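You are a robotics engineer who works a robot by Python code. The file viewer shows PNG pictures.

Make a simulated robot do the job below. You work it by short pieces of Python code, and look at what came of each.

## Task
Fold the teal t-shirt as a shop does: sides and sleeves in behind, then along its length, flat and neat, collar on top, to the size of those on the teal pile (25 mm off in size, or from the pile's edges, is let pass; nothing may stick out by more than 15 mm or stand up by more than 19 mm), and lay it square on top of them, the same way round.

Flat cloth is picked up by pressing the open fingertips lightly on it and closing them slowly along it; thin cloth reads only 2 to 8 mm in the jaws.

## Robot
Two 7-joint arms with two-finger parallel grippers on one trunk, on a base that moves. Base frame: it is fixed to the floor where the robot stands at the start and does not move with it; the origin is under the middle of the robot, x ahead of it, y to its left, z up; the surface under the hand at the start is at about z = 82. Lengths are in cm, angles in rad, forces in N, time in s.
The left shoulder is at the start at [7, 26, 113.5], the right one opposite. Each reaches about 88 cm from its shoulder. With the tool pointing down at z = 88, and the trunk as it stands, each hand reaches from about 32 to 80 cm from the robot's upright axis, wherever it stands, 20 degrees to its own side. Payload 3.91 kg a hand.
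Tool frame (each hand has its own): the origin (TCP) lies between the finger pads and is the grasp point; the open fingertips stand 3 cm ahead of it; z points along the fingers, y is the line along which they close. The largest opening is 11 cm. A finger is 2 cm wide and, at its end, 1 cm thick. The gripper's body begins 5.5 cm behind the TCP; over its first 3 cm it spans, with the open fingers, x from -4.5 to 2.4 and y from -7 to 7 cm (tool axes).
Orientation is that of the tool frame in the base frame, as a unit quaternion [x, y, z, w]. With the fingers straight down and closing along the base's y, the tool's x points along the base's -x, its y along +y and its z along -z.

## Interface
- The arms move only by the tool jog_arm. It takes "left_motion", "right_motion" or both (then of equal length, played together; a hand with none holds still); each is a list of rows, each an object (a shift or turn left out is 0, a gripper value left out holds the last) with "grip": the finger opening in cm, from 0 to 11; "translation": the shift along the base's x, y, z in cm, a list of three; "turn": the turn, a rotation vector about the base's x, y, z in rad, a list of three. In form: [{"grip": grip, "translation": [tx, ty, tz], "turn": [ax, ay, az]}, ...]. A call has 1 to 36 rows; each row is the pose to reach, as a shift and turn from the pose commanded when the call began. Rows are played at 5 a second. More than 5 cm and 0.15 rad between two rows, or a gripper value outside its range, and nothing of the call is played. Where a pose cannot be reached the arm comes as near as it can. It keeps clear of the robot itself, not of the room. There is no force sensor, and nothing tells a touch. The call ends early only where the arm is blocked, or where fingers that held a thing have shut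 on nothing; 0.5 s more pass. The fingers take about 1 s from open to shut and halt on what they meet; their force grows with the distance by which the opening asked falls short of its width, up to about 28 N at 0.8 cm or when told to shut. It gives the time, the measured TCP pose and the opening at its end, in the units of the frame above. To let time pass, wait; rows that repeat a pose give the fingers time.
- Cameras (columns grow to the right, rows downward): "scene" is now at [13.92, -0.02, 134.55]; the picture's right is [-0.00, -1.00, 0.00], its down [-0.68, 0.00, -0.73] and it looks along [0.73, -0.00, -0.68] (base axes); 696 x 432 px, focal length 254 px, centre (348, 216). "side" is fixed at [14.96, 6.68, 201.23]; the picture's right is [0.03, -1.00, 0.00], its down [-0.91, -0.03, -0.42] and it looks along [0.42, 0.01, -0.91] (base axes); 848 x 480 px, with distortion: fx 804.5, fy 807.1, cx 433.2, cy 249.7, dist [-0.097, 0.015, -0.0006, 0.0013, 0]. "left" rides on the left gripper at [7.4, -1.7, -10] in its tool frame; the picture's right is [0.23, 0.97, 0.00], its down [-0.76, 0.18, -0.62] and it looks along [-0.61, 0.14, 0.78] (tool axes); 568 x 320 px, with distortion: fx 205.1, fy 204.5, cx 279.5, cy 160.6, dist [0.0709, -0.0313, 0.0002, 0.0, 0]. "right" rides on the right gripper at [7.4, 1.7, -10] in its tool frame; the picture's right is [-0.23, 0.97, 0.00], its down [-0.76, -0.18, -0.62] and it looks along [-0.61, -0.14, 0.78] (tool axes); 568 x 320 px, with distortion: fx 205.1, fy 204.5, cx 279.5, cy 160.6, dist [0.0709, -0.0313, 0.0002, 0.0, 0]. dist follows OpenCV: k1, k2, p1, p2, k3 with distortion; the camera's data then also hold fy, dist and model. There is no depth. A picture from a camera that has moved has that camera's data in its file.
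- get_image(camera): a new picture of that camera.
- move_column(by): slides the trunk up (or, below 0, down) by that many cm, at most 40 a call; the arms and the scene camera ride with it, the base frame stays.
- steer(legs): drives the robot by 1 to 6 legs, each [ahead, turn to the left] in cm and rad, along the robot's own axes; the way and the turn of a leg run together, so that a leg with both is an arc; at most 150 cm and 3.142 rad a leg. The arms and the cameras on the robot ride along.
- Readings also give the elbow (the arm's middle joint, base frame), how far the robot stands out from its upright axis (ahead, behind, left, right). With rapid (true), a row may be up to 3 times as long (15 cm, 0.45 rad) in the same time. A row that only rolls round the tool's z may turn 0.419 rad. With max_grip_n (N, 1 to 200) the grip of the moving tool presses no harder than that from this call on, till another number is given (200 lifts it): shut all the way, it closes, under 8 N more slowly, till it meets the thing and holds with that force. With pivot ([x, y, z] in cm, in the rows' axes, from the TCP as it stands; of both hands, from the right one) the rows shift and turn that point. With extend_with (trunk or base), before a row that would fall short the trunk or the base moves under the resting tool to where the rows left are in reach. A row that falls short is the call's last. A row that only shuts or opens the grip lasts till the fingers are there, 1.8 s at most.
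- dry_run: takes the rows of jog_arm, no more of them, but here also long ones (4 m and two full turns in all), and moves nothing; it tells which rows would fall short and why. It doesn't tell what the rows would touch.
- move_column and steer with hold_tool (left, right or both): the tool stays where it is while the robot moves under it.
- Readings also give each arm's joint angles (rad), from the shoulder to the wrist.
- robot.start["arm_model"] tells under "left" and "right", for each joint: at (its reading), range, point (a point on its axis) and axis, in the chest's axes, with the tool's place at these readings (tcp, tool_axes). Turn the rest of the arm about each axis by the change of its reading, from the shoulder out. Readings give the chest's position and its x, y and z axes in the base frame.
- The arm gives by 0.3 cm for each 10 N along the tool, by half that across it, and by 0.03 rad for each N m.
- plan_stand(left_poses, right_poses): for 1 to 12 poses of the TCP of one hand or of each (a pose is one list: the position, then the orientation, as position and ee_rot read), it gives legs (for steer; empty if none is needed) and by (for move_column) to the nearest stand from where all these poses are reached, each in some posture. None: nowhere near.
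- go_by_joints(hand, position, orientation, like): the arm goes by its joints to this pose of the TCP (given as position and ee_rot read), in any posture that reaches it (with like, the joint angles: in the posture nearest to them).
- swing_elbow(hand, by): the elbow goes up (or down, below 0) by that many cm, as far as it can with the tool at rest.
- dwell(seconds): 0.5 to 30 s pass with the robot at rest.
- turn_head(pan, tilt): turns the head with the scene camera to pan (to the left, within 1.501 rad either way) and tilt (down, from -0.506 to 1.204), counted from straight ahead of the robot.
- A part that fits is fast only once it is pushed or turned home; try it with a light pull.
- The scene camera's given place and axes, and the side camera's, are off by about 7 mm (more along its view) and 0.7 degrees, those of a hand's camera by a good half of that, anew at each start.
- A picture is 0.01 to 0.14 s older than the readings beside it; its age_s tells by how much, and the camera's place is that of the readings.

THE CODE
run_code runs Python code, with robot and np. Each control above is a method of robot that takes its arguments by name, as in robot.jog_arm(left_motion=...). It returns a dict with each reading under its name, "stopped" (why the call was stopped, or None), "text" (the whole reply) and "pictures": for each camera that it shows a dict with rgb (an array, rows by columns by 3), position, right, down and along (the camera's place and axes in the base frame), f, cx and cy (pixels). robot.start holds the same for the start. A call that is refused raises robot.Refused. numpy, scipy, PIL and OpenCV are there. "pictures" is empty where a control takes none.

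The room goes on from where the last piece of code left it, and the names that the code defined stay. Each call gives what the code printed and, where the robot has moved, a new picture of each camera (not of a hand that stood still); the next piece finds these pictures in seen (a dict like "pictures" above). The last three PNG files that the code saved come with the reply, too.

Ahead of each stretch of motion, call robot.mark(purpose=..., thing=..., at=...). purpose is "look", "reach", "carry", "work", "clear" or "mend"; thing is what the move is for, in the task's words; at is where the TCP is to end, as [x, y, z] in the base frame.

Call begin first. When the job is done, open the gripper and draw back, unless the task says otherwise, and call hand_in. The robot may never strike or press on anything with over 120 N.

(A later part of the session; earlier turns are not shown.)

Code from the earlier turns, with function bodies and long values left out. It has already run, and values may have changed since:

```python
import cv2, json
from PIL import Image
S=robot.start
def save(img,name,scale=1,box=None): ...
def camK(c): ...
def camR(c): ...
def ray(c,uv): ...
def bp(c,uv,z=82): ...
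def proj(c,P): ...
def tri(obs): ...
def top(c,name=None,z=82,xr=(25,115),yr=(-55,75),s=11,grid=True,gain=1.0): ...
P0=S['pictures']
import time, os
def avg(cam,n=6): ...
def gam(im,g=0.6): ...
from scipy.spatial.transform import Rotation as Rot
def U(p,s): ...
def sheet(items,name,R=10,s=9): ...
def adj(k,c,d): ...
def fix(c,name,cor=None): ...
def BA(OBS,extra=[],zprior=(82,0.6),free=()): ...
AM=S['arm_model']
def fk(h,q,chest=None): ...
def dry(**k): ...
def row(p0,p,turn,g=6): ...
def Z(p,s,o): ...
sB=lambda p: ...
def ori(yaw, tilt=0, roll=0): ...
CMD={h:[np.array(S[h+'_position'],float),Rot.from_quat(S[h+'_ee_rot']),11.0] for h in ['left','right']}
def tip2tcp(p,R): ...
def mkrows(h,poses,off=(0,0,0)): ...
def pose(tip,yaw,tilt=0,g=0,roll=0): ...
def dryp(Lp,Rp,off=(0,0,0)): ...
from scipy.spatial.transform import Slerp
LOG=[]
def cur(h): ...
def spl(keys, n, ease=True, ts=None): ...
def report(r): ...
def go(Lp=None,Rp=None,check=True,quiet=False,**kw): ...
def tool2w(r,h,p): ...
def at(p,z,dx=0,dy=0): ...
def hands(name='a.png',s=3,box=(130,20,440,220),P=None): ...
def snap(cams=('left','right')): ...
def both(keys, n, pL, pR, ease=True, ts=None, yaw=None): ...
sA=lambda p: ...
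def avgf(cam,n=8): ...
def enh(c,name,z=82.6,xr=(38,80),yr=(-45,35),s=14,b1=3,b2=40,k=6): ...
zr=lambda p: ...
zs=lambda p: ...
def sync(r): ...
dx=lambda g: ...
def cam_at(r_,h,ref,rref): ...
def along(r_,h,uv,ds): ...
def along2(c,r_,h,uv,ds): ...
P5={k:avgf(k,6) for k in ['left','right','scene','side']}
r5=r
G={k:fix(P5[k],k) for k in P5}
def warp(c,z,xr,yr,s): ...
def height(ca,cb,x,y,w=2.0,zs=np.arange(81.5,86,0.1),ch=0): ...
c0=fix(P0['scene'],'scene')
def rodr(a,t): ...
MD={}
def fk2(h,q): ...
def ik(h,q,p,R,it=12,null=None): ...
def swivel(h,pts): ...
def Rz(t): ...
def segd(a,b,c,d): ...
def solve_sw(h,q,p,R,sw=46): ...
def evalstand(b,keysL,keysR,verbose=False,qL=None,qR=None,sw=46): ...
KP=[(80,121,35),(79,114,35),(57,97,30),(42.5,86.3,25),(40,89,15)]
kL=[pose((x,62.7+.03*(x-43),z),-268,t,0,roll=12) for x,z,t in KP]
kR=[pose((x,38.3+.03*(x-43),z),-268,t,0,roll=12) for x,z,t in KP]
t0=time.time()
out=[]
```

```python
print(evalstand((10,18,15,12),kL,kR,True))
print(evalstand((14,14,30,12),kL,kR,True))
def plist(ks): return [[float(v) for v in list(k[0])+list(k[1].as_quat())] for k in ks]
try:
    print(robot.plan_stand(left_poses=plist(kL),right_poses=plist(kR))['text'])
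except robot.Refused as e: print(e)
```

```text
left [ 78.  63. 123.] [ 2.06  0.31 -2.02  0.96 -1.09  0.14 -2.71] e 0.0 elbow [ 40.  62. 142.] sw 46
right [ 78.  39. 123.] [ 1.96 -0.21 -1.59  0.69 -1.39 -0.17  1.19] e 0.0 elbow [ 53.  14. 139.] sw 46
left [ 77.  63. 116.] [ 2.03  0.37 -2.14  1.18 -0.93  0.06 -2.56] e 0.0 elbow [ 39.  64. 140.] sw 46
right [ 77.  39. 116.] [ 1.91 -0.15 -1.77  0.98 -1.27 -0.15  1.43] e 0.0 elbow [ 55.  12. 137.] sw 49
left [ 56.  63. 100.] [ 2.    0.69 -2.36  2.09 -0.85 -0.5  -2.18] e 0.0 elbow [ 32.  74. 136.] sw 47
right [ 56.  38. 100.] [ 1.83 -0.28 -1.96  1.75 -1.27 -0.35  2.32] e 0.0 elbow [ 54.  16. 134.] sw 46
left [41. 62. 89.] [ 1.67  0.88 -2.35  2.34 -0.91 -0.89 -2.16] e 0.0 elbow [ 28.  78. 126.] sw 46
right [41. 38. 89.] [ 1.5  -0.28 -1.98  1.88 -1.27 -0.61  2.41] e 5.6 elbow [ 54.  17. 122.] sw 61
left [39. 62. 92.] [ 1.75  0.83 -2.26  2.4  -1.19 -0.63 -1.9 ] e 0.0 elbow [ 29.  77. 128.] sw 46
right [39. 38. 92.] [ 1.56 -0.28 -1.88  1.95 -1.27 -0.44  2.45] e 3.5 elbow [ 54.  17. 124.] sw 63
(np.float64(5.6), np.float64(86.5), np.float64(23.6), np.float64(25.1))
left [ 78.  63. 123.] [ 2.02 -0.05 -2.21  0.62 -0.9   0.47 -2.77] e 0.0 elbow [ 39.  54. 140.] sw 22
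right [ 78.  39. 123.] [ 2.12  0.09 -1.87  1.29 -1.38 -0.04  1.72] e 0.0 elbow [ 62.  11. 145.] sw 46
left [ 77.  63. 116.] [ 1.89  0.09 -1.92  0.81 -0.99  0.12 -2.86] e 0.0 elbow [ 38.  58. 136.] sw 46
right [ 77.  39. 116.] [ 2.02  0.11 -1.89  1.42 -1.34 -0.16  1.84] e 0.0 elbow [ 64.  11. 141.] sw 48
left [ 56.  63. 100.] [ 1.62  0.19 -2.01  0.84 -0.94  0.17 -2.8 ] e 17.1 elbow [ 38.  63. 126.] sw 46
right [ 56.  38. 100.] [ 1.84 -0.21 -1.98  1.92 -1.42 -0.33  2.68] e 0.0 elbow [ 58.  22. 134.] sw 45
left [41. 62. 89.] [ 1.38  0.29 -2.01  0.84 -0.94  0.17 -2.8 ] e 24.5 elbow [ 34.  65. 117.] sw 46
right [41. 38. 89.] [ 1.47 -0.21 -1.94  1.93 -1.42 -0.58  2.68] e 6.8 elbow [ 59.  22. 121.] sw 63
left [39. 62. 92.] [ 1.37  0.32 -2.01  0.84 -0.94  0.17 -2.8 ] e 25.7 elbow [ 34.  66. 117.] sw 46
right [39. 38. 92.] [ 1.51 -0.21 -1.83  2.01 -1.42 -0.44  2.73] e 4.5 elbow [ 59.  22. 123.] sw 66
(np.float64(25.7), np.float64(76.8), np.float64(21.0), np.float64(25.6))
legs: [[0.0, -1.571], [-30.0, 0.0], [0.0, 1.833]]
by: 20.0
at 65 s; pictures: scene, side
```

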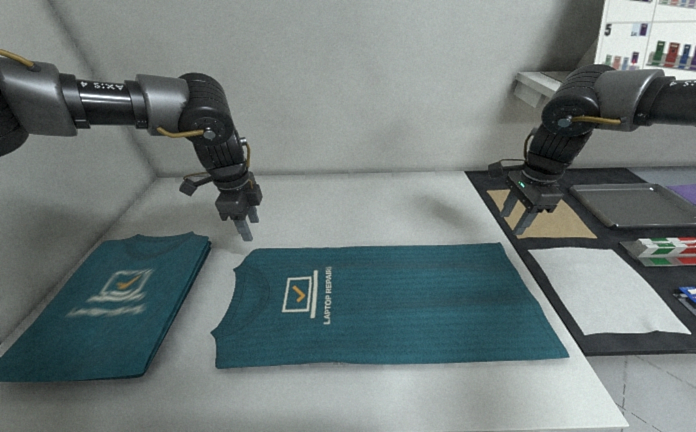

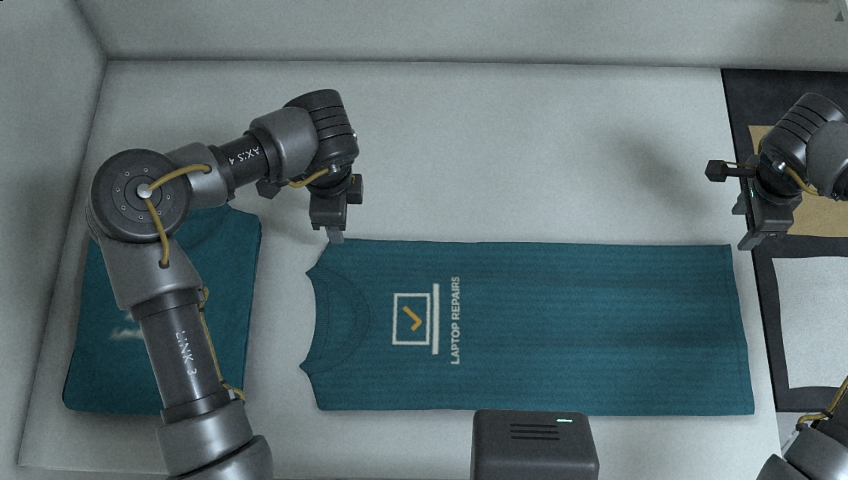

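```python
for h in MD: MD[h][4][6]=[-9,9]
def keys(KP,roll,yl=-88,yr=-268,hw=12.0):
    return [pose((x,50.5+hw+.03*(x-43),z),yl,t,0,roll=roll) for x,z,t in KP],[pose((x,50.5-hw+.03*(x-43),z),yr,t,0,roll=roll) for x,z,t in KP]
qL0=np.array([2.0,.44,-2.13,1.65,-1.19,.37,0.8]); qR0=np.array([2.05,.2,-2.0,1.3,-1.2,.2,1.5])
t0=time.time(); out=[]
KPf=[(80,121,40),(79,114,40),(68,106,35)]; KPn=[(57,97,25),(42.5,86.3,10),(40,88,5)]
for roll in (12,22):
  kf=keys(KPf,roll); kn=keys(KPn,roll)
  for dz in (15,28):
    for th_ in (10,20,30,40):
      for bx in (-12,-6,0,6,12):
        for by in (4,10,16,22):
            b=(bx,by,th_,dz); out.append((roll,b,evalstand(b,*kf,qL=qL0,qR=qR0,sw=40),evalstand(b,*kn,qL=qL0,qR=qR0,sw=40)))
print(time.time()-t0)
f=lambda v:[float(a) for a in v]
print('far ok');
for o in out:
    if o[2][0]<.5 and o[2][1]<71: print(o[0],o[1],f(o[2]),f(o[3]))
print('near ok')
for o in out:
    if o[3][0]<.5 and o[3][1]<73: print(o[0],o[1],f(o[2]),f(o[3]))
```

```text
2, 4, 30, 15) [0.4, 66.6, 21.1, 25.4] [0.0, 71.7, 23.6, 24.5]
12 (12, 10, 30, 15) [0.0, 69.6, 20.9, 26.2] [0.0, 76.0, 23.6, 24.6]
12 (6, 10, 20, 28) [0.0, 69.5, 23.6, 24.9] [0.0, 74.6, 23.8, 24.1]
12 (12, 4, 30, 28) [0.0, 66.6, 21.3, 25.2] [0.0, 70.4, 23.8, 24.0]
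12 (12, 10, 30, 28) [0.0, 69.7, 22.3, 26.0] [0.0, 74.7, 23.8, 24.5]
12 (12, 16, 40, 28) [0.0, 70.0, 20.3, 24.7] [0.0, 75.1, 21.7, 25.3]
22 (6, 10, 20, 15) [0.0, 68.5, 21.8, 25.5] [0.0, 74.0, 22.9, 24.7]
22 (12, 4, 20, 15) [0.0, 66.9, 22.8, 24.4] [0.0, 72.9, 23.1, 24.1]
22 (12, 10, 20, 15) [0.0, 70.9, 22.9, 25.5] [0.0, 76.4, 22.7, 24.6]
22 (12, 4, 30, 15) [0.0, 64.8, 20.3, 25.9] [0.0, 70.6, 23.0, 24.7]
22 (12, 10, 30, 15) [0.0, 68.5, 22.7, 26.2] [0.0, 74.2, 22.1, 24.7]
22 (6, 4, 20, 28) [0.0, 63.9, 22.4, 24.6] [0.0, 69.0, 23.2, 23.9]
22 (6, 10, 20, 28) [0.0, 68.2, 23.1, 25.6] [0.0, 72.5, 23.2, 24.6]
22 (12, 4, 20, 28) [0.0, 67.4, 23.1, 24.6] [0.0, 71.6, 23.4, 23.4]
22 (12, 4, 30, 28) [0.0, 64.4, 22.8, 25.7] [0.0, 69.1, 23.3, 24.3]
22 (12, 10, 30, 28) [0.0, 68.5, 22.7, 26.2] [0.0, 72.6, 23.2, 25.0]
22 (12, 16, 40, 28) [0.2, 68.4, 20.9, 24.8] [0.0, 72.3, 20.7, 25.9]
near ok
12 (-12, 10, 20, 15) [40.7, 64.8, 32.5, 26.2] [0.0, 66.8, 20.6, 24.7]
12 (-12, 16, 20, 15) [39.3, 69.9, 33.3, 26.2] [0.0, 70.6, 23.4, 26.2]
12 (-6, 10, 20, 15) [34.3, 65.1, 30.5, 26.2] [0.0, 71.0, 23.3, 25.1]
12 (0, 4, 20, 15) [16.3, 63.2, 32.1, 26.2] [0.1, 69.5, 23.5, 24.0]
12 (-6, 10, 30, 15) [22.2, 66.0, 25.5, 26.2] [0.0, 67.4, 21.5, 26.2]
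12 (-6, 16, 30, 15) [20.9, 72.0, 26.7, 26.2] [0.0, 71.1, 22.8, 26.2]
12 (0, 4, 30, 15) [35.5, 61.8, 24.8, 25.7] [0.0, 66.7, 22.4, 25.2]
12 (0, 10, 30, 15) [11.5, 64.6, 23.1, 25.7] [0.0, 70.7, 23.0, 25.9]
12 (6, 4, 30, 15) [8.6, 63.2, 20.6, 24.8] [0.0, 69.3, 23.1, 24.7]
12 (12, 4, 30, 15) [0.4, 66.6, 21.1, 25.4] [0.0, 71.7, 23.6, 24.5]
12 (0, 4, 40, 15) [23.6, 64.2, 24.3, 26.2] [0.0, 65.3, 19.5, 26.0]
12 (0, 10, 40, 15) [22.1, 70.1, 26.4, 26.2] [0.0, 67.4, 21.7, 26.2]
12 (0, 16, 40, 15) [30.4, 79.6, 43.3, 26.2] [0.0, 71.4, 21.7, 26.1]
12 (6, 4, 40, 15) [12.6, 62.8, 23.2, 26.2] [0.0, 66.3, 22.0, 25.7]
12 (6, 10, 40, 15) [11.0, 64.9, 24.1, 26.2] [0.0, 70.3, 22.1, 26.2]
12 (12, 4, 40, 15) [7.9, 62.5, 21.1, 26.2] [0.0, 68.8, 22.5, 25.0]
12 (-12, 22, 20, 28) [36.8, 75.2, 33.5, 26.2] [0.0, 70.5, 22.0, 26.1]
12 (-6, 10, 20, 28) [12.4, 62.0, 27.5, 26.2] [0.0, 68.3, 23.5, 24.3]
12 (-6, 16, 20, 28) [11.1, 65.8, 23.7, 25.9] [0.0, 71.8, 23.6, 25.4]
12 (0, 10, 20, 28) [4.3, 65.3, 24.1, 25.4] [0.0, 71.7, 23.7, 24.4]
12 (-6, 16, 30, 28) [15.2, 66.1, 25.8, 26.2] [0.0, 67.9, 21.5, 25.8]
12 (-6, 22, 30, 28) [20.2, 78.8, 28.0, 26.2] [0.0, 71.2, 23.1, 25.7]
12 (0, 4, 30, 28) [13.6, 60.3, 22.7, 25.8] [0.0, 65.3, 22.8, 24.6]
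12 (0, 10, 30, 28) [11.2, 64.9, 24.0, 26.2] [0.0, 68.4, 23.0, 25.4]
12 (0, 16, 30, 28) [9.8, 66.7, 24.4, 26.2] [0.0, 72.5, 23.4, 26.1]
12 (6, 4, 30, 28) [5.3, 64.1, 19.9, 25.1] [0.0, 67.6, 23.3, 24.2]
12 (6, 10, 30, 28) [3.4, 65.5, 22.0, 26.2] [0.0, 71.9, 23.5, 24.8]
12 (12, 4, 30, 28) [0.0, 66.6, 21.3, 25.2] [0.0, 70.4, 23.8, 24.0]
12 (0, 16, 40, 28) [31.8, 80.3, 44.0, 26.2] [0.0, 68.2, 22.2, 25.3]
12 (0, 22, 40, 28) [18.0, 76.5, 27.8, 26.2] [0.0, 71.5, 21.9, 25.2]
12 (6, 4, 40, 28) [12.3, 62.4, 22.7, 26.2] [0.0, 65.3, 21.6, 25.3]
12 (6, 10, 40, 28) [10.4, 64.2, 23.5, 26.2] [0.0, 68.5, 22.1, 25.8]
12 (6, 16, 40, 28) [9.1, 67.2, 24.2, 26.2] [0.0, 71.9, 21.7, 26.2]
12 (12, 4, 40, 28) [4.7, 63.8, 19.7, 26.2] [0.0, 67.1, 22.4, 24.7]
12 (12, 10, 40, 28) [2.0, 66.0, 19.3, 25.3] [0.0, 71.6, 22.3, 25.0]
22 (-12, 16, 10, 15) [34.2, 66.3, 29.7, 26.2] [0.0, 71.3, 22.6, 25.4]
22 (-6, 10, 10, 15) [30.8, 62.4, 35.3, 26.2] [0.0, 70.7, 22.7, 24.6]
22 (-12, 10, 20, 15) [40.8, 63.9, 32.5, 26.2] [0.0, 65.1, 21.4, 26.0]
22 (-12, 16, 20, 15) [26.2, 68.7, 30.0, 26.2] [0.0, 68.3, 22.5, 26.2]
22 (-12, 22, 20, 15) [20.8, 74.1, 29.4, 26.2] [0.0, 70.8, 22.5, 26.2]
22 (-6, 4, 20, 15) [36.4, 59.1, 29.4, 26.2] [0.0, 65.3, 22.7, 24.8]
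22 (-6, 10, 20, 15) [12.3, 60.9, 26.8, 26.2] [0.0, 68.3, 22.6, 25.6]
22 (-6, 16, 20, 15) [11.2, 64.0, 23.3, 25.9] [0.0, 71.3, 22.6, 26.2]
22 (0, 4, 20, 15) [9.1, 61.2, 27.1, 26.2] [0.0, 67.9, 22.8, 24.6]
22 (0, 10, 20, 15) [4.3, 62.9, 22.7, 25.4] [0.0, 71.4, 22.7, 25.2]
22 (6, 4, 20, 15) [9.2, 64.4, 21.7, 24.4] [0.0, 70.5, 23.0, 24.5]
22 (12, 4, 20, 15) [0.0, 66.9, 22.8, 24.4] [0.0, 72.9, 23.1, 24.1]
22 (-6, 4, 30, 15) [23.1, 61.0, 28.2, 26.2] [0.0, 62.0, 20.3, 26.1]
22 (-6, 10, 30, 15) [21.8, 67.8, 27.7, 26.2] [0.0, 65.5, 22.5, 26.2]
22 (-6, 16, 30, 15) [20.8, 72.9, 28.3, 26.2] [0.0, 68.7, 22.2, 26.2]
22 (-6, 22, 30, 15) [20.8, 78.1, 30.2, 26.2] [0.0, 71.2, 21.9, 26.1]
22 (0, 4, 30, 15) [35.3, 60.8, 25.9, 26.0] [0.0, 64.9, 22.5, 25.6]
22 (0, 10, 30, 15) [10.9, 63.7, 25.0, 26.2] [0.0, 68.7, 22.3, 26.2]
22 (0, 16, 30, 15) [9.8, 64.0, 24.8, 26.2] [0.0, 71.8, 21.8, 26.2]
22 (6, 4, 30, 15) [5.1, 62.1, 22.1, 26.1] [0.0, 68.0, 22.8, 25.0]
22 (6, 10, 30, 15) [3.5, 63.0, 21.7, 26.2] [0.0, 71.7, 22.2, 25.6]
22 (12, 4, 30, 15) [0.0, 64.8, 20.3, 25.9] [0.0, 70.6, 23.0, 24.7]
22 (0, 4, 40, 15) [22.9, 64.6, 26.8, 26.2] [0.0, 61.9, 21.0, 26.0]
22 (0, 10, 40, 15) [21.7, 70.1, 27.4, 26.2] [0.0, 65.5, 21.5, 26.2]
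22 (0, 16, 40, 15) [30.8, 79.6, 45.3, 26.2] [0.0, 68.9, 20.9, 25.9]
22 (6, 4, 40, 15) [11.9, 61.2, 23.5, 26.2] [0.0, 64.7, 21.8, 26.1]
22 (6, 10, 40, 15) [10.3, 62.7, 24.1, 26.2] [0.0, 68.7, 21.2, 26.2]
22 (6, 16, 40, 15) [9.7, 66.4, 24.8, 26.2] [0.0, 72.0, 20.2, 26.2]
22 (12, 4, 40, 15) [4.4, 61.1, 19.3, 25.8] [0.0, 67.6, 22.1, 25.2]
22 (12, 10, 40, 15) [2.4, 65.6, 20.3, 25.2] [0.0, 71.5, 21.1, 25.6]
22 (-12, 16, 10, 28) [14.5, 64.9, 29.1, 26.2] [0.3, 68.2, 22.8, 24.4]
22 (-12, 22, 10, 28) [11.1, 68.4, 27.7, 26.2] [0.0, 70.6, 22.8, 25.7]
22 (-6, 10, 10, 28) [33.7, 62.8, 33.9, 26.2] [0.2, 68.9, 23.0, 23.6]
22 (-6, 16, 10, 28) [9.4, 63.4, 26.8, 26.2] [0.0, 71.6, 22.9, 24.8]
22 (0, 10, 10, 28) [8.7, 63.8, 29.1, 26.0] [0.0, 71.9, 23.2, 24.0]
22 (-12, 22, 20, 28) [20.9, 74.7, 29.7, 26.2] [0.3, 67.2, 21.4, 25.3]
22 (-6, 4, 20, 28) [34.9, 59.4, 29.2, 26.2] [0.0, 62.1, 22.9, 23.8]
22 (-6, 10, 20, 28) [12.2, 60.2, 23.1, 25.9] [0.0, 66.3, 22.9, 25.1]
22 (-6, 16, 20, 28) [10.8, 64.1, 23.2, 25.5] [0.0, 69.3, 22.9, 25.9]
22 (-6, 22, 20, 28) [9.8, 68.0, 25.5, 26.2] [0.0, 71.3, 22.8, 26.2]
22 (0, 4, 20, 28) [8.4, 62.1, 26.4, 26.2] [0.0, 66.0, 23.0, 24.1]
22 (0, 10, 20, 28) [3.7, 63.0, 22.1, 24.8] [0.0, 69.6, 23.0, 24.7]
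22 (0, 16, 20, 28) [2.6, 67.8, 23.1, 26.2] [0.0, 71.9, 22.9, 25.9]
22 (6, 4, 20, 28) [0.0, 63.9, 22.4, 24.6] [0.0, 69.0, 23.2, 23.9]
22 (6, 10, 20, 28) [0.0, 68.2, 23.1, 25.6] [0.0, 72.5, 23.2, 24.6]
22 (12, 4, 20, 28) [0.0, 67.4, 23.1, 24.6] [0.0, 71.6, 23.4, 23.4]
22 (-6, 16, 30, 28) [20.7, 73.2, 28.4, 26.2] [0.0, 65.2, 21.6, 25.3]
22 (-6, 22, 30, 28) [20.4, 78.4, 29.2, 26.2] [0.0, 68.3, 22.8, 25.4]
22 (0, 4, 30, 28) [12.7, 58.1, 21.2, 25.5] [0.0, 62.7, 22.9, 25.1]
22 (0, 10, 30, 28) [10.7, 62.3, 24.0, 26.2] [0.0, 66.5, 22.9, 25.8]
22 (0, 16, 30, 28) [9.5, 64.8, 24.5, 26.2] [0.0, 69.4, 22.8, 26.2]
22 (0, 22, 30, 28) [8.9, 69.3, 25.1, 26.2] [0.0, 71.9, 22.8, 26.2]
22 (6, 4, 30, 28) [4.3, 62.3, 22.1, 26.2] [0.0, 66.2, 23.1, 24.6]
22 (6, 10, 30, 28) [2.8, 65.0, 22.3, 26.2] [0.0, 69.6, 23.1, 25.2]
22 (6, 16, 30, 28) [0.8, 68.3, 21.4, 25.3] [0.0, 72.6, 22.6, 26.2]
22 (12, 4, 30, 28) [0.0, 64.4, 22.8, 25.7] [0.0, 69.1, 23.3, 24.3]
22 (12, 10, 30, 28) [0.0, 68.5, 22.7, 26.2] [0.0, 72.6, 23.2, 25.0]
22 (0, 10, 40, 28) [21.1, 69.8, 27.1, 26.2] [0.1, 62.2, 20.1, 24.8]
22 (0, 16, 40, 28) [32.8, 81.1, 43.4, 26.2] [0.0, 65.9, 22.5, 25.2]
22 (0, 22, 40, 28) [29.7, 87.2, 40.8, 26.2] [0.0, 68.7, 22.6, 24.8]
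22 (6, 4, 40, 28) [11.5, 60.6, 23.1, 26.2] [0.0, 62.4, 22.0, 25.6]
22 (6, 10, 40, 28) [10.0, 62.2, 23.8, 26.2] [0.0, 66.4, 22.0, 26.2]
22 (6, 16, 40, 28) [9.1, 66.2, 24.3, 26.2] [0.0, 69.9, 21.8, 26.2]
22 (12, 4, 40, 28) [3.4, 63.3, 21.8, 26.0] [0.0, 65.7, 22.4, 24.8]
22 (12, 10, 40, 28) [6.4, 64.8, 18.7, 24.8] [0.0, 69.7, 21.8, 25.4]
22 (12, 16, 40, 28) [0.2, 68.4, 20.9, 24.8] [0.0, 72.3, 20.7, 25.9]
at 65 s; pictures: none, as the robot has not moved
```

```python
KPf=[(82,121,42),(82,114,42),(68,106,35)]; KPn=[(57,97,25),(44,86.3,12),(41,88,5)]
for roll in (15,22):
  kf=keys(KPf,roll); kn=keys(KPn,roll)
  for dz in (20,27):
    for th_ in (20,25,30):
      for bx,by in ((14.26,0),(11,-0.5),(11,2)):
            b=(bx,by,th_,dz); print(roll,b,f(evalstand(b,*kf,qL=qL0,qR=qR0,sw=40)),f(evalstand(b,*kn,qL=qL0,qR=qR0,sw=40)))
def virt(ks,b,rb):
    # poses as they would stand to the robot from stand b=(x,y,deg,dz); rb: the present reading
    bx,by,th_,dz=b; x0,y0,h0=rb['robot x, y, heading']; D=Rz(np.degrees(h0)-th_)
    return [(D.apply(p-[bx,by,dz])+[x0,y0,0],D*R,g) for p,R,g in ks]
pk=[(-7,90),(-7,82.2),(2,93),(12,104),(22,116)]
for b in ((14.26,0,0,0),(14.26,0,0,12),(14.26,0,0,20),(14.26,0,0,26),(10,0,0,20)):
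    print(b); dryp(virt([pose((45.6,y,z),1.3,0,5) for y,z in pk],b,r5),virt([pose((70.2,y,z),-178.7,0,5) for y,z in pk],b,r5))
```

```text
15 (14.26, 0, 20, 20) [7.8, 65.9, 27.9, 25.3] [15.2, 68.9, 34.1, 26.2]
15 (11, -0.5, 20, 20) [17.4, 65.9, 34.6, 26.2] [13.5, 67.0, 32.7, 26.2]
15 (11, 2, 20, 20) [20.2, 65.9, 37.8, 26.2] [13.9, 69.0, 33.8, 26.2]
15 (14.26, 0, 25, 20) [5.2, 65.9, 26.3, 25.6] [14.4, 67.5, 34.1, 26.2]
15 (11, -0.5, 25, 20) [6.9, 65.4, 24.8, 25.7] [5.9, 65.8, 28.0, 24.7]
15 (11, 2, 25, 20) [4.1, 65.9, 24.2, 25.6] [0.0, 70.3, 23.6, 23.7]
15 (14.26, 0, 30, 20) [9.2, 70.6, 20.6, 24.2] [0.0, 68.6, 23.5, 23.7]
15 (11, -0.5, 30, 20) [3.9, 64.0, 24.2, 25.8] [0.0, 66.9, 23.3, 24.1]
15 (11, 2, 30, 20) [3.0, 64.6, 22.4, 25.3] [0.0, 68.9, 23.5, 24.3]
15 (14.26, 0, 20, 27) [7.5, 65.9, 28.9, 25.7] [16.8, 68.4, 38.0, 26.2]
15 (11, -0.5, 20, 27) [22.7, 65.9, 40.4, 26.2] [14.3, 66.7, 34.6, 26.2]
15 (11, 2, 20, 27) [7.3, 65.9, 28.5, 26.0] [2.6, 70.4, 23.7, 21.5]
15 (14.26, 0, 25, 27) [0.0, 65.9, 23.2, 24.2] [1.8, 68.9, 23.7, 20.9]
15 (11, -0.5, 25, 27) [3.3, 65.4, 24.2, 24.7] [2.7, 67.2, 23.6, 21.4]
15 (11, 2, 25, 27) [15.9, 65.9, 22.8, 24.0] [0.0, 69.2, 23.6, 23.2]
15 (14.26, 0, 30, 27) [7.7, 70.7, 19.7, 24.6] [0.0, 67.6, 23.6, 23.2]
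15 (11, -0.5, 30, 27) [3.8, 64.1, 22.2, 25.0] [0.0, 65.8, 23.5, 23.4]
15 (11, 2, 30, 27) [3.3, 64.6, 22.5, 25.3] [0.0, 67.8, 23.6, 24.1]
22 (14.26, 0, 20, 20) [5.8, 64.0, 27.0, 25.7] [5.7, 69.3, 27.2, 25.4]
22 (11, -0.5, 20, 20) [4.9, 64.0, 26.4, 25.3] [5.8, 68.7, 23.3, 21.9]
22 (11, 2, 20, 20) [3.6, 64.0, 25.3, 25.5] [0.0, 70.6, 23.2, 23.8]
22 (14.26, 0, 25, 20) [0.0, 64.4, 22.7, 24.5] [0.0, 69.2, 23.2, 23.7]
22 (11, -0.5, 25, 20) [11.7, 69.6, 22.0, 24.2] [0.0, 67.5, 23.1, 24.0]
22 (11, 2, 25, 20) [0.0, 64.0, 22.3, 24.9] [0.0, 69.4, 23.2, 24.3]
22 (14.26, 0, 30, 20) [9.1, 68.5, 20.3, 25.2] [0.0, 67.9, 23.2, 24.4]
22 (11, -0.5, 30, 20) [3.2, 62.7, 22.1, 25.3] [0.0, 66.2, 23.1, 24.4]
22 (11, 2, 30, 20) [1.9, 63.3, 21.0, 25.8] [0.0, 68.1, 23.1, 24.5]
22 (14.26, 0, 20, 27) [4.6, 64.0, 26.4, 25.5] [1.2, 69.3, 23.4, 20.7]
22 (11, -0.5, 20, 27) [5.9, 64.0, 27.0, 25.6] [1.7, 67.7, 23.3, 21.2]
22 (11, 2, 20, 27) [0.2, 65.5, 23.0, 24.4] [0.0, 69.6, 23.3, 23.1]
22 (14.26, 0, 25, 27) [0.0, 64.1, 22.9, 24.4] [0.0, 68.2, 23.3, 23.2]
22 (11, -0.5, 25, 27) [10.5, 66.7, 22.0, 24.0] [0.0, 66.5, 23.2, 23.4]
22 (11, 2, 25, 27) [0.0, 65.1, 22.3, 24.8] [0.0, 68.4, 23.3, 24.0]
22 (14.26, 0, 30, 27) [8.6, 68.8, 20.2, 25.1] [0.0, 66.9, 23.3, 24.0]
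22 (11, -0.5, 30, 27) [3.1, 62.7, 22.2, 25.4] [0.0, 65.0, 23.2, 24.1]
22 (11, 2, 30, 27) [2.7, 63.2, 21.8, 25.6] [0.0, 67.1, 23.2, 24.4]
(14.26, 0, 0, 0)
left hand would fall short: row 1, 2, 3, 4, 5 (row 1: joint 5, 7 at its end (1 is at the shoulder); short by 13.5 cm and 0.541 rad; another posture of the arm reaches the last pose; with extend_with the robot looks for a place from which the rows are in reach)
right hand would fall short: row 4, 5 (row 4: the arm would meet the robot's body; short by 6.0 cm and 0.0 rad; no clear posture reaches the last pose from here; with extend_with the robot looks for a place from which the rows are in reach)
(14.26, 0, 0, 12)
left hand would fall short: row 1, 2, 3, 4, 5 (row 1: joint 5, 7 at its end (1 is at the shoulder); short by 13.4 cm and 0.506 rad; the last pose is in reach with the trunk moved by -5.0 cm; with extend_with the robot looks for a place from which the rows are in reach)
right hand would fall short: row 4, 5 (row 4: joint 2 at its end (1 is at the shoulder); short by 2.5 cm and 0.0 rad; no clear posture reaches the last pose from here; with extend_with the robot looks for a place from which the rows are in reach)
(14.26, 0, 0, 20)
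left hand would fall short: row 1, 2, 3, 4, 5 (row 1: joint 5, 7 at its end (1 is at the shoulder); short by 13.2 cm and 0.471 rad; the last pose is in reach with the trunk moved by -10.0 cm; with extend_with the robot looks for a place from which the rows are in reach)
right hand would fall short: row 4, 5 (row 4: joint 2 at its end (1 is at the shoulder); short by 2.7 cm and 0.0 rad; no clear posture reaches the last pose from here; with extend_with the robot looks for a place from which the rows are in reach)
(14.26, 0, 0, 26)
left hand would fall short: row 1, 2, 3, 4, 5 (row 1: joint 5, 7 at its end (1 is at the shoulder); short by 12.0 cm and 0.384 rad; the last pose is in reach with the trunk moved by -15.0 cm; with extend_with the robot looks for a place from which the rows are in reach)
right hand would fall short: row 4, 5 (row 4: joint 2 at its end (1 is at the shoulder); short by 3.9 cm and 0.0 rad; no clear posture reaches the last pose from here; it does with the tool turned by [0.524, 0.017, 0.0] rad about the base axes; with extend_with the robot looks for a place from which the rows are in reach)
(10, 0, 0, 20)
left hand would fall short: row 1, 2, 3, 4, 5 (row 1: joint 5, 7 at its end (1 is at the shoulder); short by 9.8 cm and 0.349 rad; another posture of the arm reaches the last pose; with extend_with the robot looks for a place from which the rows are in reach)
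right hand would fall short: row 3, 4, 5 (row 3: the arm would meet the other arm; short by 2.1 cm and 0.0 rad; no clear posture reaches the last pose from here; with extend_with the robot looks for a place from which the rows are in reach)
at 65 s; pictures: scene, side
```

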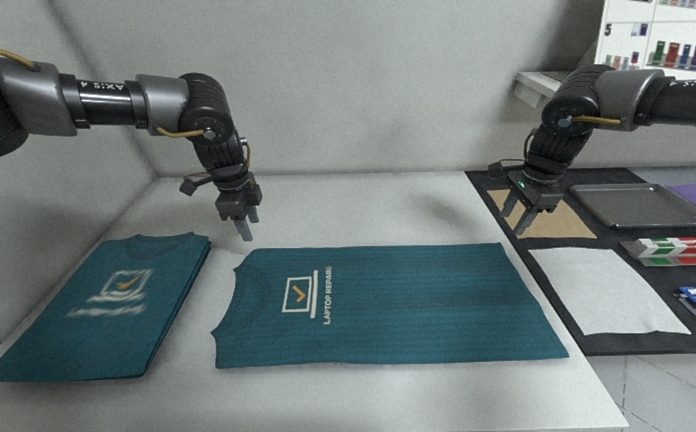

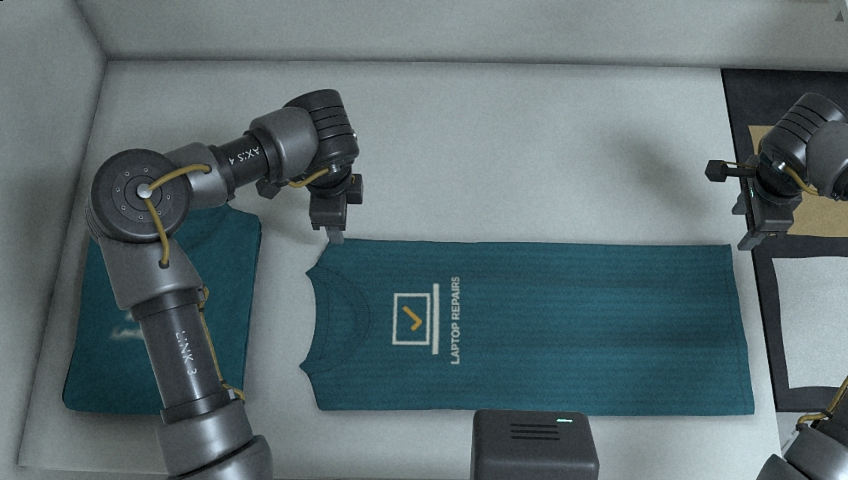

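```python
def pair(cx,cy,z,ang,tilt=0,roll=0,g=0,hw=12.3,yl=-180,yr=-180):
    # ang: direction of the ridge (deg) from the left hand to the right hand; 0 on the table, -90 at the pile
    d=Rz(ang).apply([1,0,0]); out=[]
    for s,y0 in ((-1,yl),(1,yr)):
        R=Rz(ang+90)*ori(y0-90,tilt,roll); p=np.array([cx,cy,z])+s*hw*d; out.append((tip2tcp(p,R),R,g))
    return out
def chain(bp_,bl,roll,xf=82,tf=42,tn=12,ypk=6):
    A=[pair(58,-7,z,1.3) for z in (90,82.2)]+[pair(58,y,z,1.3) for y,z in ((0,90.5),(ypk,100),(ypk+1,111),(ypk+1,121))]
    D=Rz(bl[2]-bp_[2]); c=D.apply([58-bp_[0],ypk+1-bp_[1],0])+[bl[0],bl[1],0]; a0=1.3+bl[2]-bp_[2]
    B=[]
    for t in (0.25,0.5,0.75,1):
        B.append(pair(c[0]+(xf-c[0])*t**1.5,c[1]+(51.6-c[1])*t,121,a0+(-88.3-a0)*min(1,t*1.15),tf*t,roll*t))
    for x,z,t in ((xf,114,tf),(72,110,tf-4),(64,104,30),(56,97,25),(49,90,18),(44,86.3,tn),(41,86.3,tn-4),(40,92,5)):
        B.append(pair(x,50.5+.03*(x-43),z,-88.3,t,roll))
    Ls=virt([a[0] for a in A],bp_,r5)+virt([a[0] for a in B],bl,r5); Rs=virt([a[1] for a in A],bp_,r5)+virt([a[1] for a in B],bl,r5)
    return Ls,Rs,A,B
def dshort(Ls,Rs):
    try: t=robot.dry_run(left_motion=mkrows('left',Ls),right_motion=mkrows('right',Rs))['text']
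    except robot.Refused as e: return 'refused '+str(e)
    import re
    return ' | '.join(re.sub(r' \(1 is at the shoulder\)','',l.split('rad;')[0]).replace(' hand would fall short','') for l in t.split('\n'))
for bp_,bl,roll in [((14.26,0,0,20),(14.26,0,25,20),20),((14.26,0,0,26),(14.26,0,25,26),20),((14.26,0,0,26),(14.26,0,28,26),15),((11,0,0,24),(11,0,25,24),20),((11,0,0,24),(11,2,25,24),20),((8,0,0,20),(13,2,25,26),20)]:
    Ls,Rs,_,_=chain(bp_,bl,roll); print(bp_,bl,roll,dshort(Ls,Rs))
```

```text
(14.26, 0, 0, 20) (14.26, 0, 25, 20) 20 left: row 9, 10, 17, 18 (row 9: joint 5, 7 at its end; short by 2.0 cm and 0.663  | right: row 9, 16, 17, 18 (row 9: joint 3 at its end; short by 2.9 cm and 4.049 
(14.26, 0, 0, 26) (14.26, 0, 25, 26) 20 left: row 9, 10, 18 (row 9: joint 5, 7 at its end; short by 1.7 cm and 0.611  | right: row 9, 16, 17, 18 (row 9: joint 3 at its end; short by 2.7 cm and 3.962 
(14.26, 0, 0, 26) (14.26, 0, 28, 26) 15 left: row 9, 10 (row 9: joint 5, 7 at its end; short by 1.6 cm and 0.559  | right: row 9, 15, 16, 17, 18 (row 9: joint 3 at its end; short by 2.6 cm and 3.752 
(11, 0, 0, 24) (11, 0, 25, 24) 20 left: row 9, 10 (row 9: joint 5, 7 at its end; short by 1.3 cm and 0.506  | right: row 6, 9 (row 6: the arm would meet the robot's body; short by 4.5 cm and 0.0 
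(11, 0, 0, 24) (11, 2, 25, 24) 20 left: row 9, 10, 18 (row 9: joint 5, 7 at its end; short by 1.6 cm and 0.576  | right: row 6, 9 (row 6: the arm would meet the robot's body; short by 4.5 cm and 0.0 
(8, 0, 0, 20) (13, 2, 25, 26) 20 left: row 9, 18 (row 9: joint 5, 7 at its end; short by 1.4 cm and 0.541  | right: row 4, 5, 6, 7, 9 (row 4: joint 2, 3 at its end; short by 2.6 cm and 0.0
at 65 s; pictures: scene, side
```

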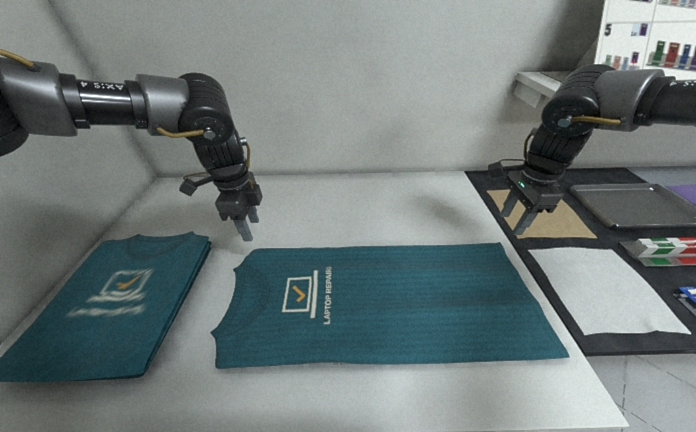

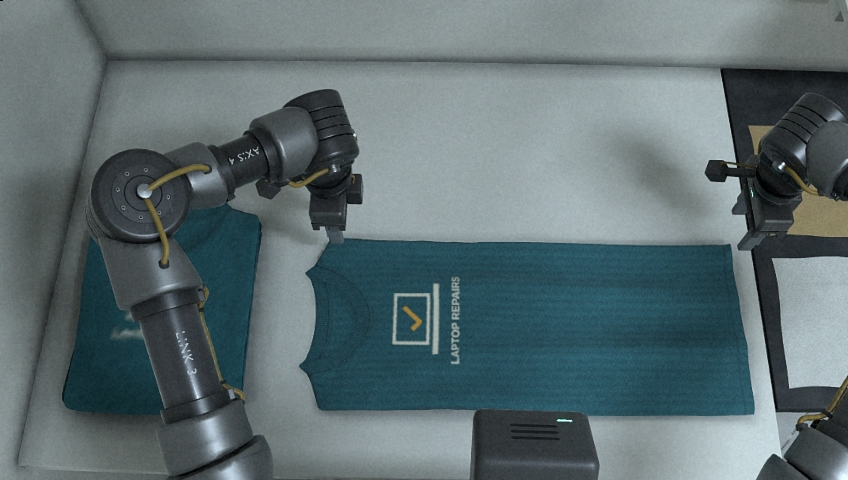

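```python
def mkrows(h,poses,off=(0,0,0)):
    p0,R0_,_=CMD[h]; rows=[]; prev=np.zeros(3)
    for p,R,g in poses:
        v=(R*R0_.inv()).as_rotvec(); n=np.linalg.norm(v)
        if n>1e-6:
            v2=v*(n-2*np.pi)/n
            if np.linalg.norm(v2-prev)<np.linalg.norm(v-prev): v=v2
        prev=v
        rows.append({'grip':float(g),'translation':[float(a) for a in np.array(p)-p0-np.array(off)],'turn':[float(a) for a in v]})
    return rows
for bp_,bl,roll in [((14.26,0,0,20),(14.26,0,25,20),20),((14.26,0,0,26),(14.26,0,25,26),20),((14.26,0,0,26),(14.26,0,28,26),15),((14.26,0,0,26),(14.26,0,28,26),20),((14.26,0,0,26),(11,-.7,25,26),20),((14.26,0,0,26),(11,2,25,26),15),((14.26,0,0,26),(12,4,25,26),15),((14.26,0,0,26),(12,4,30,26),15)]:
    Ls,Rs,_,_=chain(bp_,bl,roll); print(bp_,bl,roll,dshort(Ls,Rs))
```

```text
(14.26, 0, 0, 20) (14.26, 0, 25, 20) 20 right: row 16, 17, 18 (row 16: the arm would meet the robot's body; short by 1.4 cm and 0.017 
(14.26, 0, 0, 26) (14.26, 0, 25, 26) 20 right: row 16, 17, 18 (row 16: the arm would meet the robot's body; short by 5.8 cm and 0.157 
(14.26, 0, 0, 26) (14.26, 0, 28, 26) 15 right: row 15, 16, 17, 18 (row 15: the arm would meet the robot's body; short by 1.2 cm and 0.017 
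(14.26, 0, 0, 26) (14.26, 0, 28, 26) 20 every row is in reach
(14.26, 0, 0, 26) (11, -0.7, 25, 26) 20 left: row 10, 11 (row 10: joint 3 at its end; short by 0.5 cm and 0.017  | right: row 16, 17, 18 (row 16: the arm would meet the robot's body; short by 2.8 cm and 0.052 
(14.26, 0, 0, 26) (11, 2, 25, 26) 15 right: row 16, 17, 18 (row 16: the arm would meet the robot's body; short by 2.0 cm and 0.035 
(14.26, 0, 0, 26) (12, 4, 25, 26) 15 every row is in reach
(14.26, 0, 0, 26) (12, 4, 30, 26) 15 left: row 11 (row 11: joint 3 at its end; short by 7.0 cm and 0.0
at 65 s; pictures: scene, side
```

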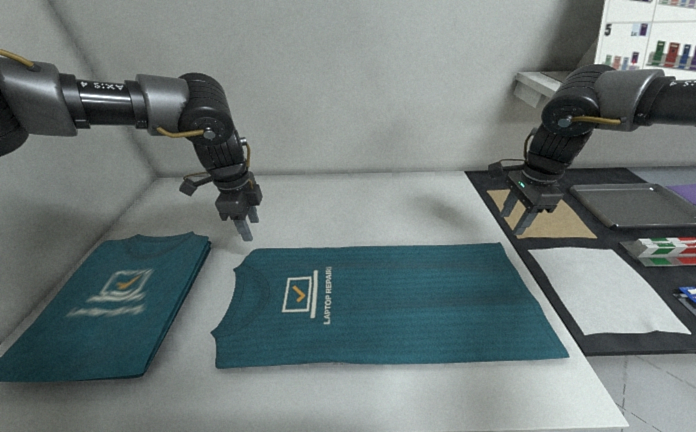

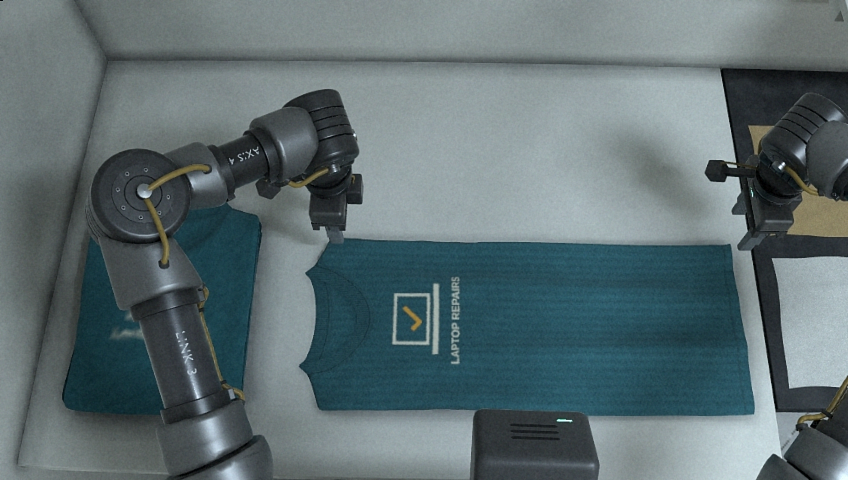

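```python
def track(seq,q0,verbose=True):
    # seq: list of (poseL,poseR,stand); min-norm tracking in the chest frame
    q={h:np.array(q0[h+'_joint angles']) for h in ['left','right']}; worst=0
    last={h:(fk2(h,q[h])[0][7],Rot.from_matrix(fk2(h,q[h])[2])) for h in q}
    for kl,kr,b in seq:
        Rb=Rz(b[2]); o=np.array([b[0],b[1],113.45+b[3]]); s=''
        for h,k in (('left',kl),('right',kr)):
            p=Rb.inv().apply(k[0]-o); R=Rb.inv()*k[1]; sl=Slerp([0,1],Rot.concatenate([last[h][1],R]))
            for t in np.linspace(1/8,1,8): q[h],e,pts=ik(h,q[h],last[h][0]+(p-last[h][0])*t,sl(t).as_matrix())
            last[h]=(p,R); W=Rb.apply(pts)+o
            s+='%s e%.1f q%s el%s sw%.0f  '%(h[0],e,np.round(q[h],1),W[3].round(0),swivel(h,pts))
            if h=='left': worst=max(worst,W[3,1]+8,W[4,1]+6.5,W[5,1]+6.5)
        if verbose: print(s)
    return worst
def chain2(bp_,b1,b2,roll,**k):
    _,_,A,B=chain(bp_,b1,roll,**k)
    seq=[(a[0],a[1],bp_) for a in A]+[(a[0],a[1],b1) for a in B[:7]]+[(a[0],a[1],b2) for a in B[6:]]
    return seq
def dseq(seq,rb): return dshort([virt([l],b,rb)[0] for l,_,b in seq],[virt([r_],b,rb)[0] for _,r_,b in seq])
B0=(14.26,0,0,26)
seq=chain2(B0,(14.26,0,28,26),(14.26,0,28,26),20); print(track(seq,r5))
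for roll in (8,14,20):
  for t1,t2 in ((26,36),(28,40),(28,46)):
    seq=chain2(B0,(14.26,0,t1,26),(14.26,0,t2,26),roll); print(roll,t1,t2,round(track(seq,r5,False),1),dseq(seq,r5))
```

```text
l e0.0 q[ 1.3 -0.3 -2.   1.6 -1.2 -0.3  0.4] el[ 55.  13. 128.] sw70  r e0.0 q[ 1.3  0.  -2.   1.1 -1.1 -0.  -0.5] el[ 58. -24. 130.] sw56  
l e0.0 q[ 1.1 -0.3 -2.1  1.4 -1.1 -0.4  0.2] el[ 52.  12. 123.] sw70  r e0.0 q[ 1.2 -0.1 -2.1  0.8 -1.   0.  -0.7] el[ 56. -20. 124.] sw48  
l e0.0 q[ 1.3 -0.1 -2.   1.9 -1.2 -0.4  0.4] el[ 57.  19. 128.] sw68  r e0.0 q[ 1.3 -0.2 -2.   0.8 -1.2  0.1 -0.5] el[ 57. -16. 129.] sw51  
l e0.0 q[ 1.5  0.  -1.9  2.2 -1.3 -0.3  0.6] el[ 59.  24. 136.] sw63  r e0.0 q[ 1.5 -0.3 -1.9  0.8 -1.3  0.1 -0.5] el[ 56. -12. 135.] sw48  
l e0.0 q[ 1.8  0.1 -1.7  2.4 -1.3  0.   0.8] el[ 59.  26. 146.] sw61  r e0.0 q[ 1.7 -0.3 -1.8  0.9 -1.4  0.3 -0.4] el[ 56. -12. 143.] sw47  
l e0.0 q[ 2.   0.1 -1.5  2.4 -1.3  0.3  0.8] el[ 56.  28. 155.] sw61  r e0.0 q[ 1.9 -0.3 -1.9  0.9 -1.4  0.5 -0.4] el[ 54. -11. 151.] sw35  
l e0.0 q[ 2.1  0.3 -1.8  2.3 -1.4  0.4 -0.2] el[ 33.  49. 156.] sw54  r e0.0 q[ 1.8 -0.1 -1.7  1.  -1.4  0.4  0.1] el[ 61.   3. 148.] sw54  
l e0.0 q[ 2.1  0.3 -2.1  1.9 -1.4  0.1 -1.3] el[ 32.  50. 156.] sw46  r e0.0 q[ 1.7  0.1 -1.5  1.2 -1.3 -0.   0.8] el[ 66.  -3. 145.] sw72  
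l e0.0 q[ 2.   0.4 -2.2  1.4 -1.  -0.1 -2.3] el[ 33.  52. 153.] sw45  r e0.0 q[ 1.7  0.  -1.5  1.3 -1.3 -0.4  1.4] el[ 65.  -0. 144.] sw72  
l e0.0 q[ 1.7  0.2 -2.3  0.6 -0.5  0.2 -2.9] el[ 40.  47. 144.] sw30  r e0.0 q[ 1.7 -0.2 -1.7  0.6 -1.1 -0.5  1.4] el[ 59.   8. 143.] sw53  
l e0.0 q[ 1.6  0.1 -2.3  0.5 -0.5  0.2 -2.9] el[ 40.  46. 139.] sw28  r e0.0 q[ 1.5 -0.2 -1.7  0.6 -1.  -0.5  1.4] el[ 59.   8. 138.] sw54  
l e0.0 q[ 1.7  0.4 -2.3  1.2 -0.5 -0.2 -2.9] el[ 33.  55. 143.] sw45  r e0.0 q[ 1.5 -0.2 -1.7  1.  -1.2 -0.7  1.7] el[ 59.   7. 136.] sw68  
l e0.0 q[ 1.7  0.5 -2.3  1.4 -0.6 -0.3 -2.8] el[ 30.  57. 142.] sw44  r e0.0 q[ 1.4 -0.2 -1.6  1.1 -1.2 -0.7  1.8] el[ 58.   7. 132.] sw75  
l e0.0 q[ 1.7  0.5 -2.3  1.4 -0.6 -0.3 -2.8] el[ 30.  57. 142.] sw44  r e0.0 q[ 1.4 -0.2 -1.6  1.1 -1.2 -0.7  1.8] el[ 58.   7. 132.] sw75  
l e0.0 q[ 1.6  0.6 -2.4  1.5 -0.5 -0.4 -2.8] el[ 27.  59. 139.] sw43  r e0.0 q[ 1.2 -0.3 -1.7  1.1 -1.2 -0.8  1.8] el[ 55.   8. 128.] sw80  
l e0.0 q[ 1.5  0.6 -2.4  1.5 -0.5 -0.4 -2.8] el[ 27.  59. 135.] sw38  r e0.0 q[ 1.1 -0.3 -1.8  1.1 -1.  -0.8  1.8] el[ 53.   8. 123.] sw84  
l e0.0 q[ 1.5  0.6 -2.5  1.5 -0.6 -0.5 -2.7] el[ 26.  59. 133.] sw35  r e0.0 q[ 1.  -0.4 -1.8  1.  -0.9 -0.7  1.7] el[ 51.   8. 121.] sw87  
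l e0.0 q[ 1.5  0.6 -2.5  1.6 -0.6 -0.4 -2.7] el[ 26.  60. 134.] sw34  r e0.0 q[ 1.  -0.4 -1.8  1.1 -0.9 -0.7  1.7] el[ 50.   8. 120.] sw90  
l e0.0 q[ 1.6  0.7 -2.5  1.7 -0.8 -0.4 -2.6] el[ 25.  60. 138.] sw35  r e0.0 q[ 1.1 -0.3 -1.7  1.2 -1.1 -0.7  1.8] el[ 52.   8. 123.] sw93  
68.39942545349612
8 26 36 68.1 right: row 13, 17, 18 (row 13: the arm would meet the robot's body; short by 1.2 cm and 0.017 
8 28 40 67.7 left: row 11 (row 11: joint 3 at its end; short by 1.2 cm and 0.0  | right: row 18 (row 18: the arm would meet the robot's body; short by 2.8 cm and 0.07 
8 28 46 67.7 left: row 11 (row 11: joint 3 at its end; short by 1.2 cm and 0.0  | right: row 14, 15, 18 (row 14: the arm would meet the robot's body; short by 3.4 cm and 0.052 
14 26 36 67.2 every row is in reach
14 28 40 66.4 every row is in reach
14 28 46 66.4 every row is in reach
20 26 36 66.3 every row is in reach
20 28 40 65.1 every row is in reach
20 28 46 65.1 every row is in reach
at 65 s; pictures: scene, side
```

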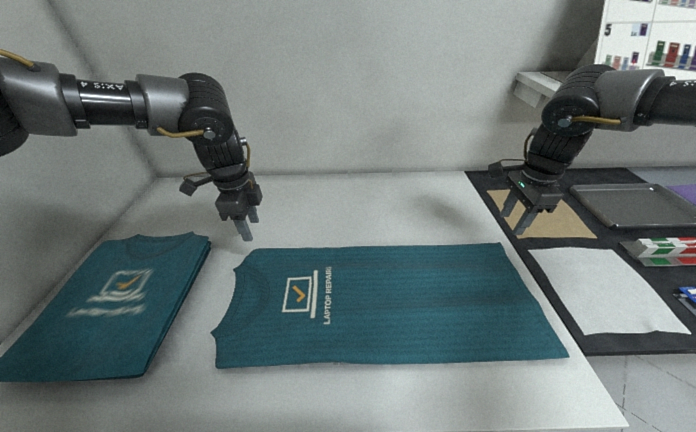

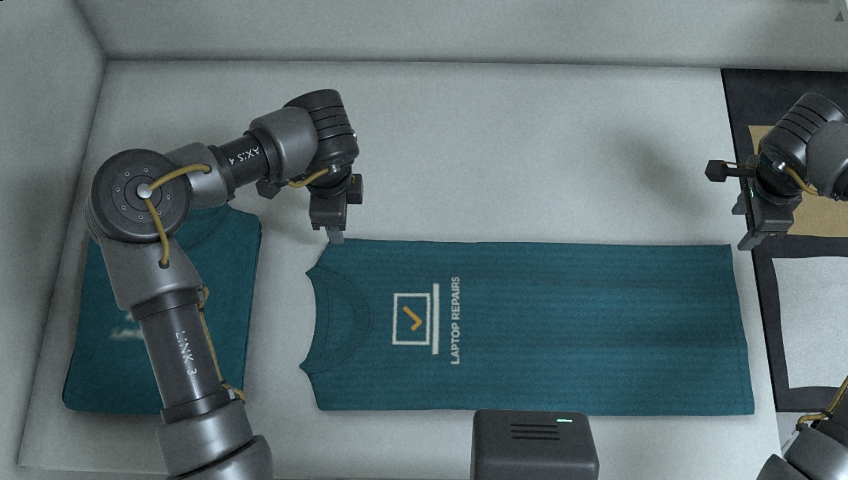

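```python
print(bp(G['side'],[(305,273),(299.5,367)],82.2),bp(G['side'],[(731,245),(754,413)],83.2))
sL=np.array([45.65,-7.7,0]); sR=np.array([70.1,-7.1,0]); YW3=-178.6
robot.mark(purpose='reach',thing='teal t-shirt, both edges at half its length',at=[45.65,-7.7,87.5])
r=robot.move_column(by=26,hold_tool='both'); report(r); sync(r)
Lp=spl([cur('left'),pose((54,7,91.5),-140,0,6),pose(at(sL,88.5,0.3,0.6),YW3+3,0,6),pose(at(sL,85.0),YW3,0,6)],24,ts=[0,.46,.85,1])
Rp=spl([cur('right'),pose((71,-21,91.3),-140,0,6),pose(at(sR,88.5,0,-0.6),YW3+3,0,6),pose(at(sR,85.0),YW3,0,6)],24,ts=[0,.46,.85,1])
r=go(Lp,Rp)
Q=snap(('left','right'))
ims=[top(fix(Q['left'],'left'),None,z=83.0,xr=(35,60),yr=(-22,8),s=25,gain=1.6),top(fix(Q['right'],'right'),None,z=83.0,xr=(57,82),yr=(-22,8),s=25,gain=1.6)]
Image.fromarray(np.hstack(ims)).save('a.png')
```

```text
[[65.39 29.56 82.2 ]
 [49.77 28.82 82.2 ]] [[ 72.5  -39.74  83.2 ]
 [ 44.68 -40.14  83.2 ]]
t 69.3 stopped None
left tcp [70.32 23.8  94.1 ] tip [70.32 23.81 91.1 ] err [ 0.02  0.   -0.1 ] rot [ 0.16  0.   -0.07] g 4.96 q [1.515, 0.349, -2.255, 1.361, -0.871, 0.082, 1.079] elbow [57.3, 36.8, 135.5]
right tcp [ 71.52 -38.27  94.17] tip [ 71.51 -38.28  91.17] err [ 0.02  0.03 -0.03] rot [-0.16  0.16  0.26] g 5.07 q [1.51, 0.579, -2.279, 1.234, -0.848, 0.175, -2.424] elbow [54.0, -44.7, 135.5]
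base [14.26, -0.08, -0.001] chest [14.17, 0.02, 139.47] out [63.0, 28.0, 45.0, 53.0]
t 74.4 stopped None
left tcp [45.66 -7.72 88.08] tip [45.65 -7.71 85.08] err [ 0.01 -0.02  0.08] rot [0.23 0.23 0.09] g 5.88 q [1.159, -0.293, -2.059, 1.464, -1.171, -0.349, 0.239] elbow [53.0, 12.5, 124.0]
right tcp [70.11 -7.15 88.11] tip [70.1  -7.15 85.11] err [ 0.01 -0.05  0.11] rot [-0.    0.11 -0.02] g 5.95 q [1.204, -0.002, -1.852, 0.871, -1.126, -0.106, -0.691] elbow [56.2, -22.8, 125.1]
base [14.26, -0.08, -0.001] chest [14.18, -0.03, 139.44] out [66.0, 28.0, 33.0, 32.0]
at 74 s; pictures: scene, right, left, side, a.png
```

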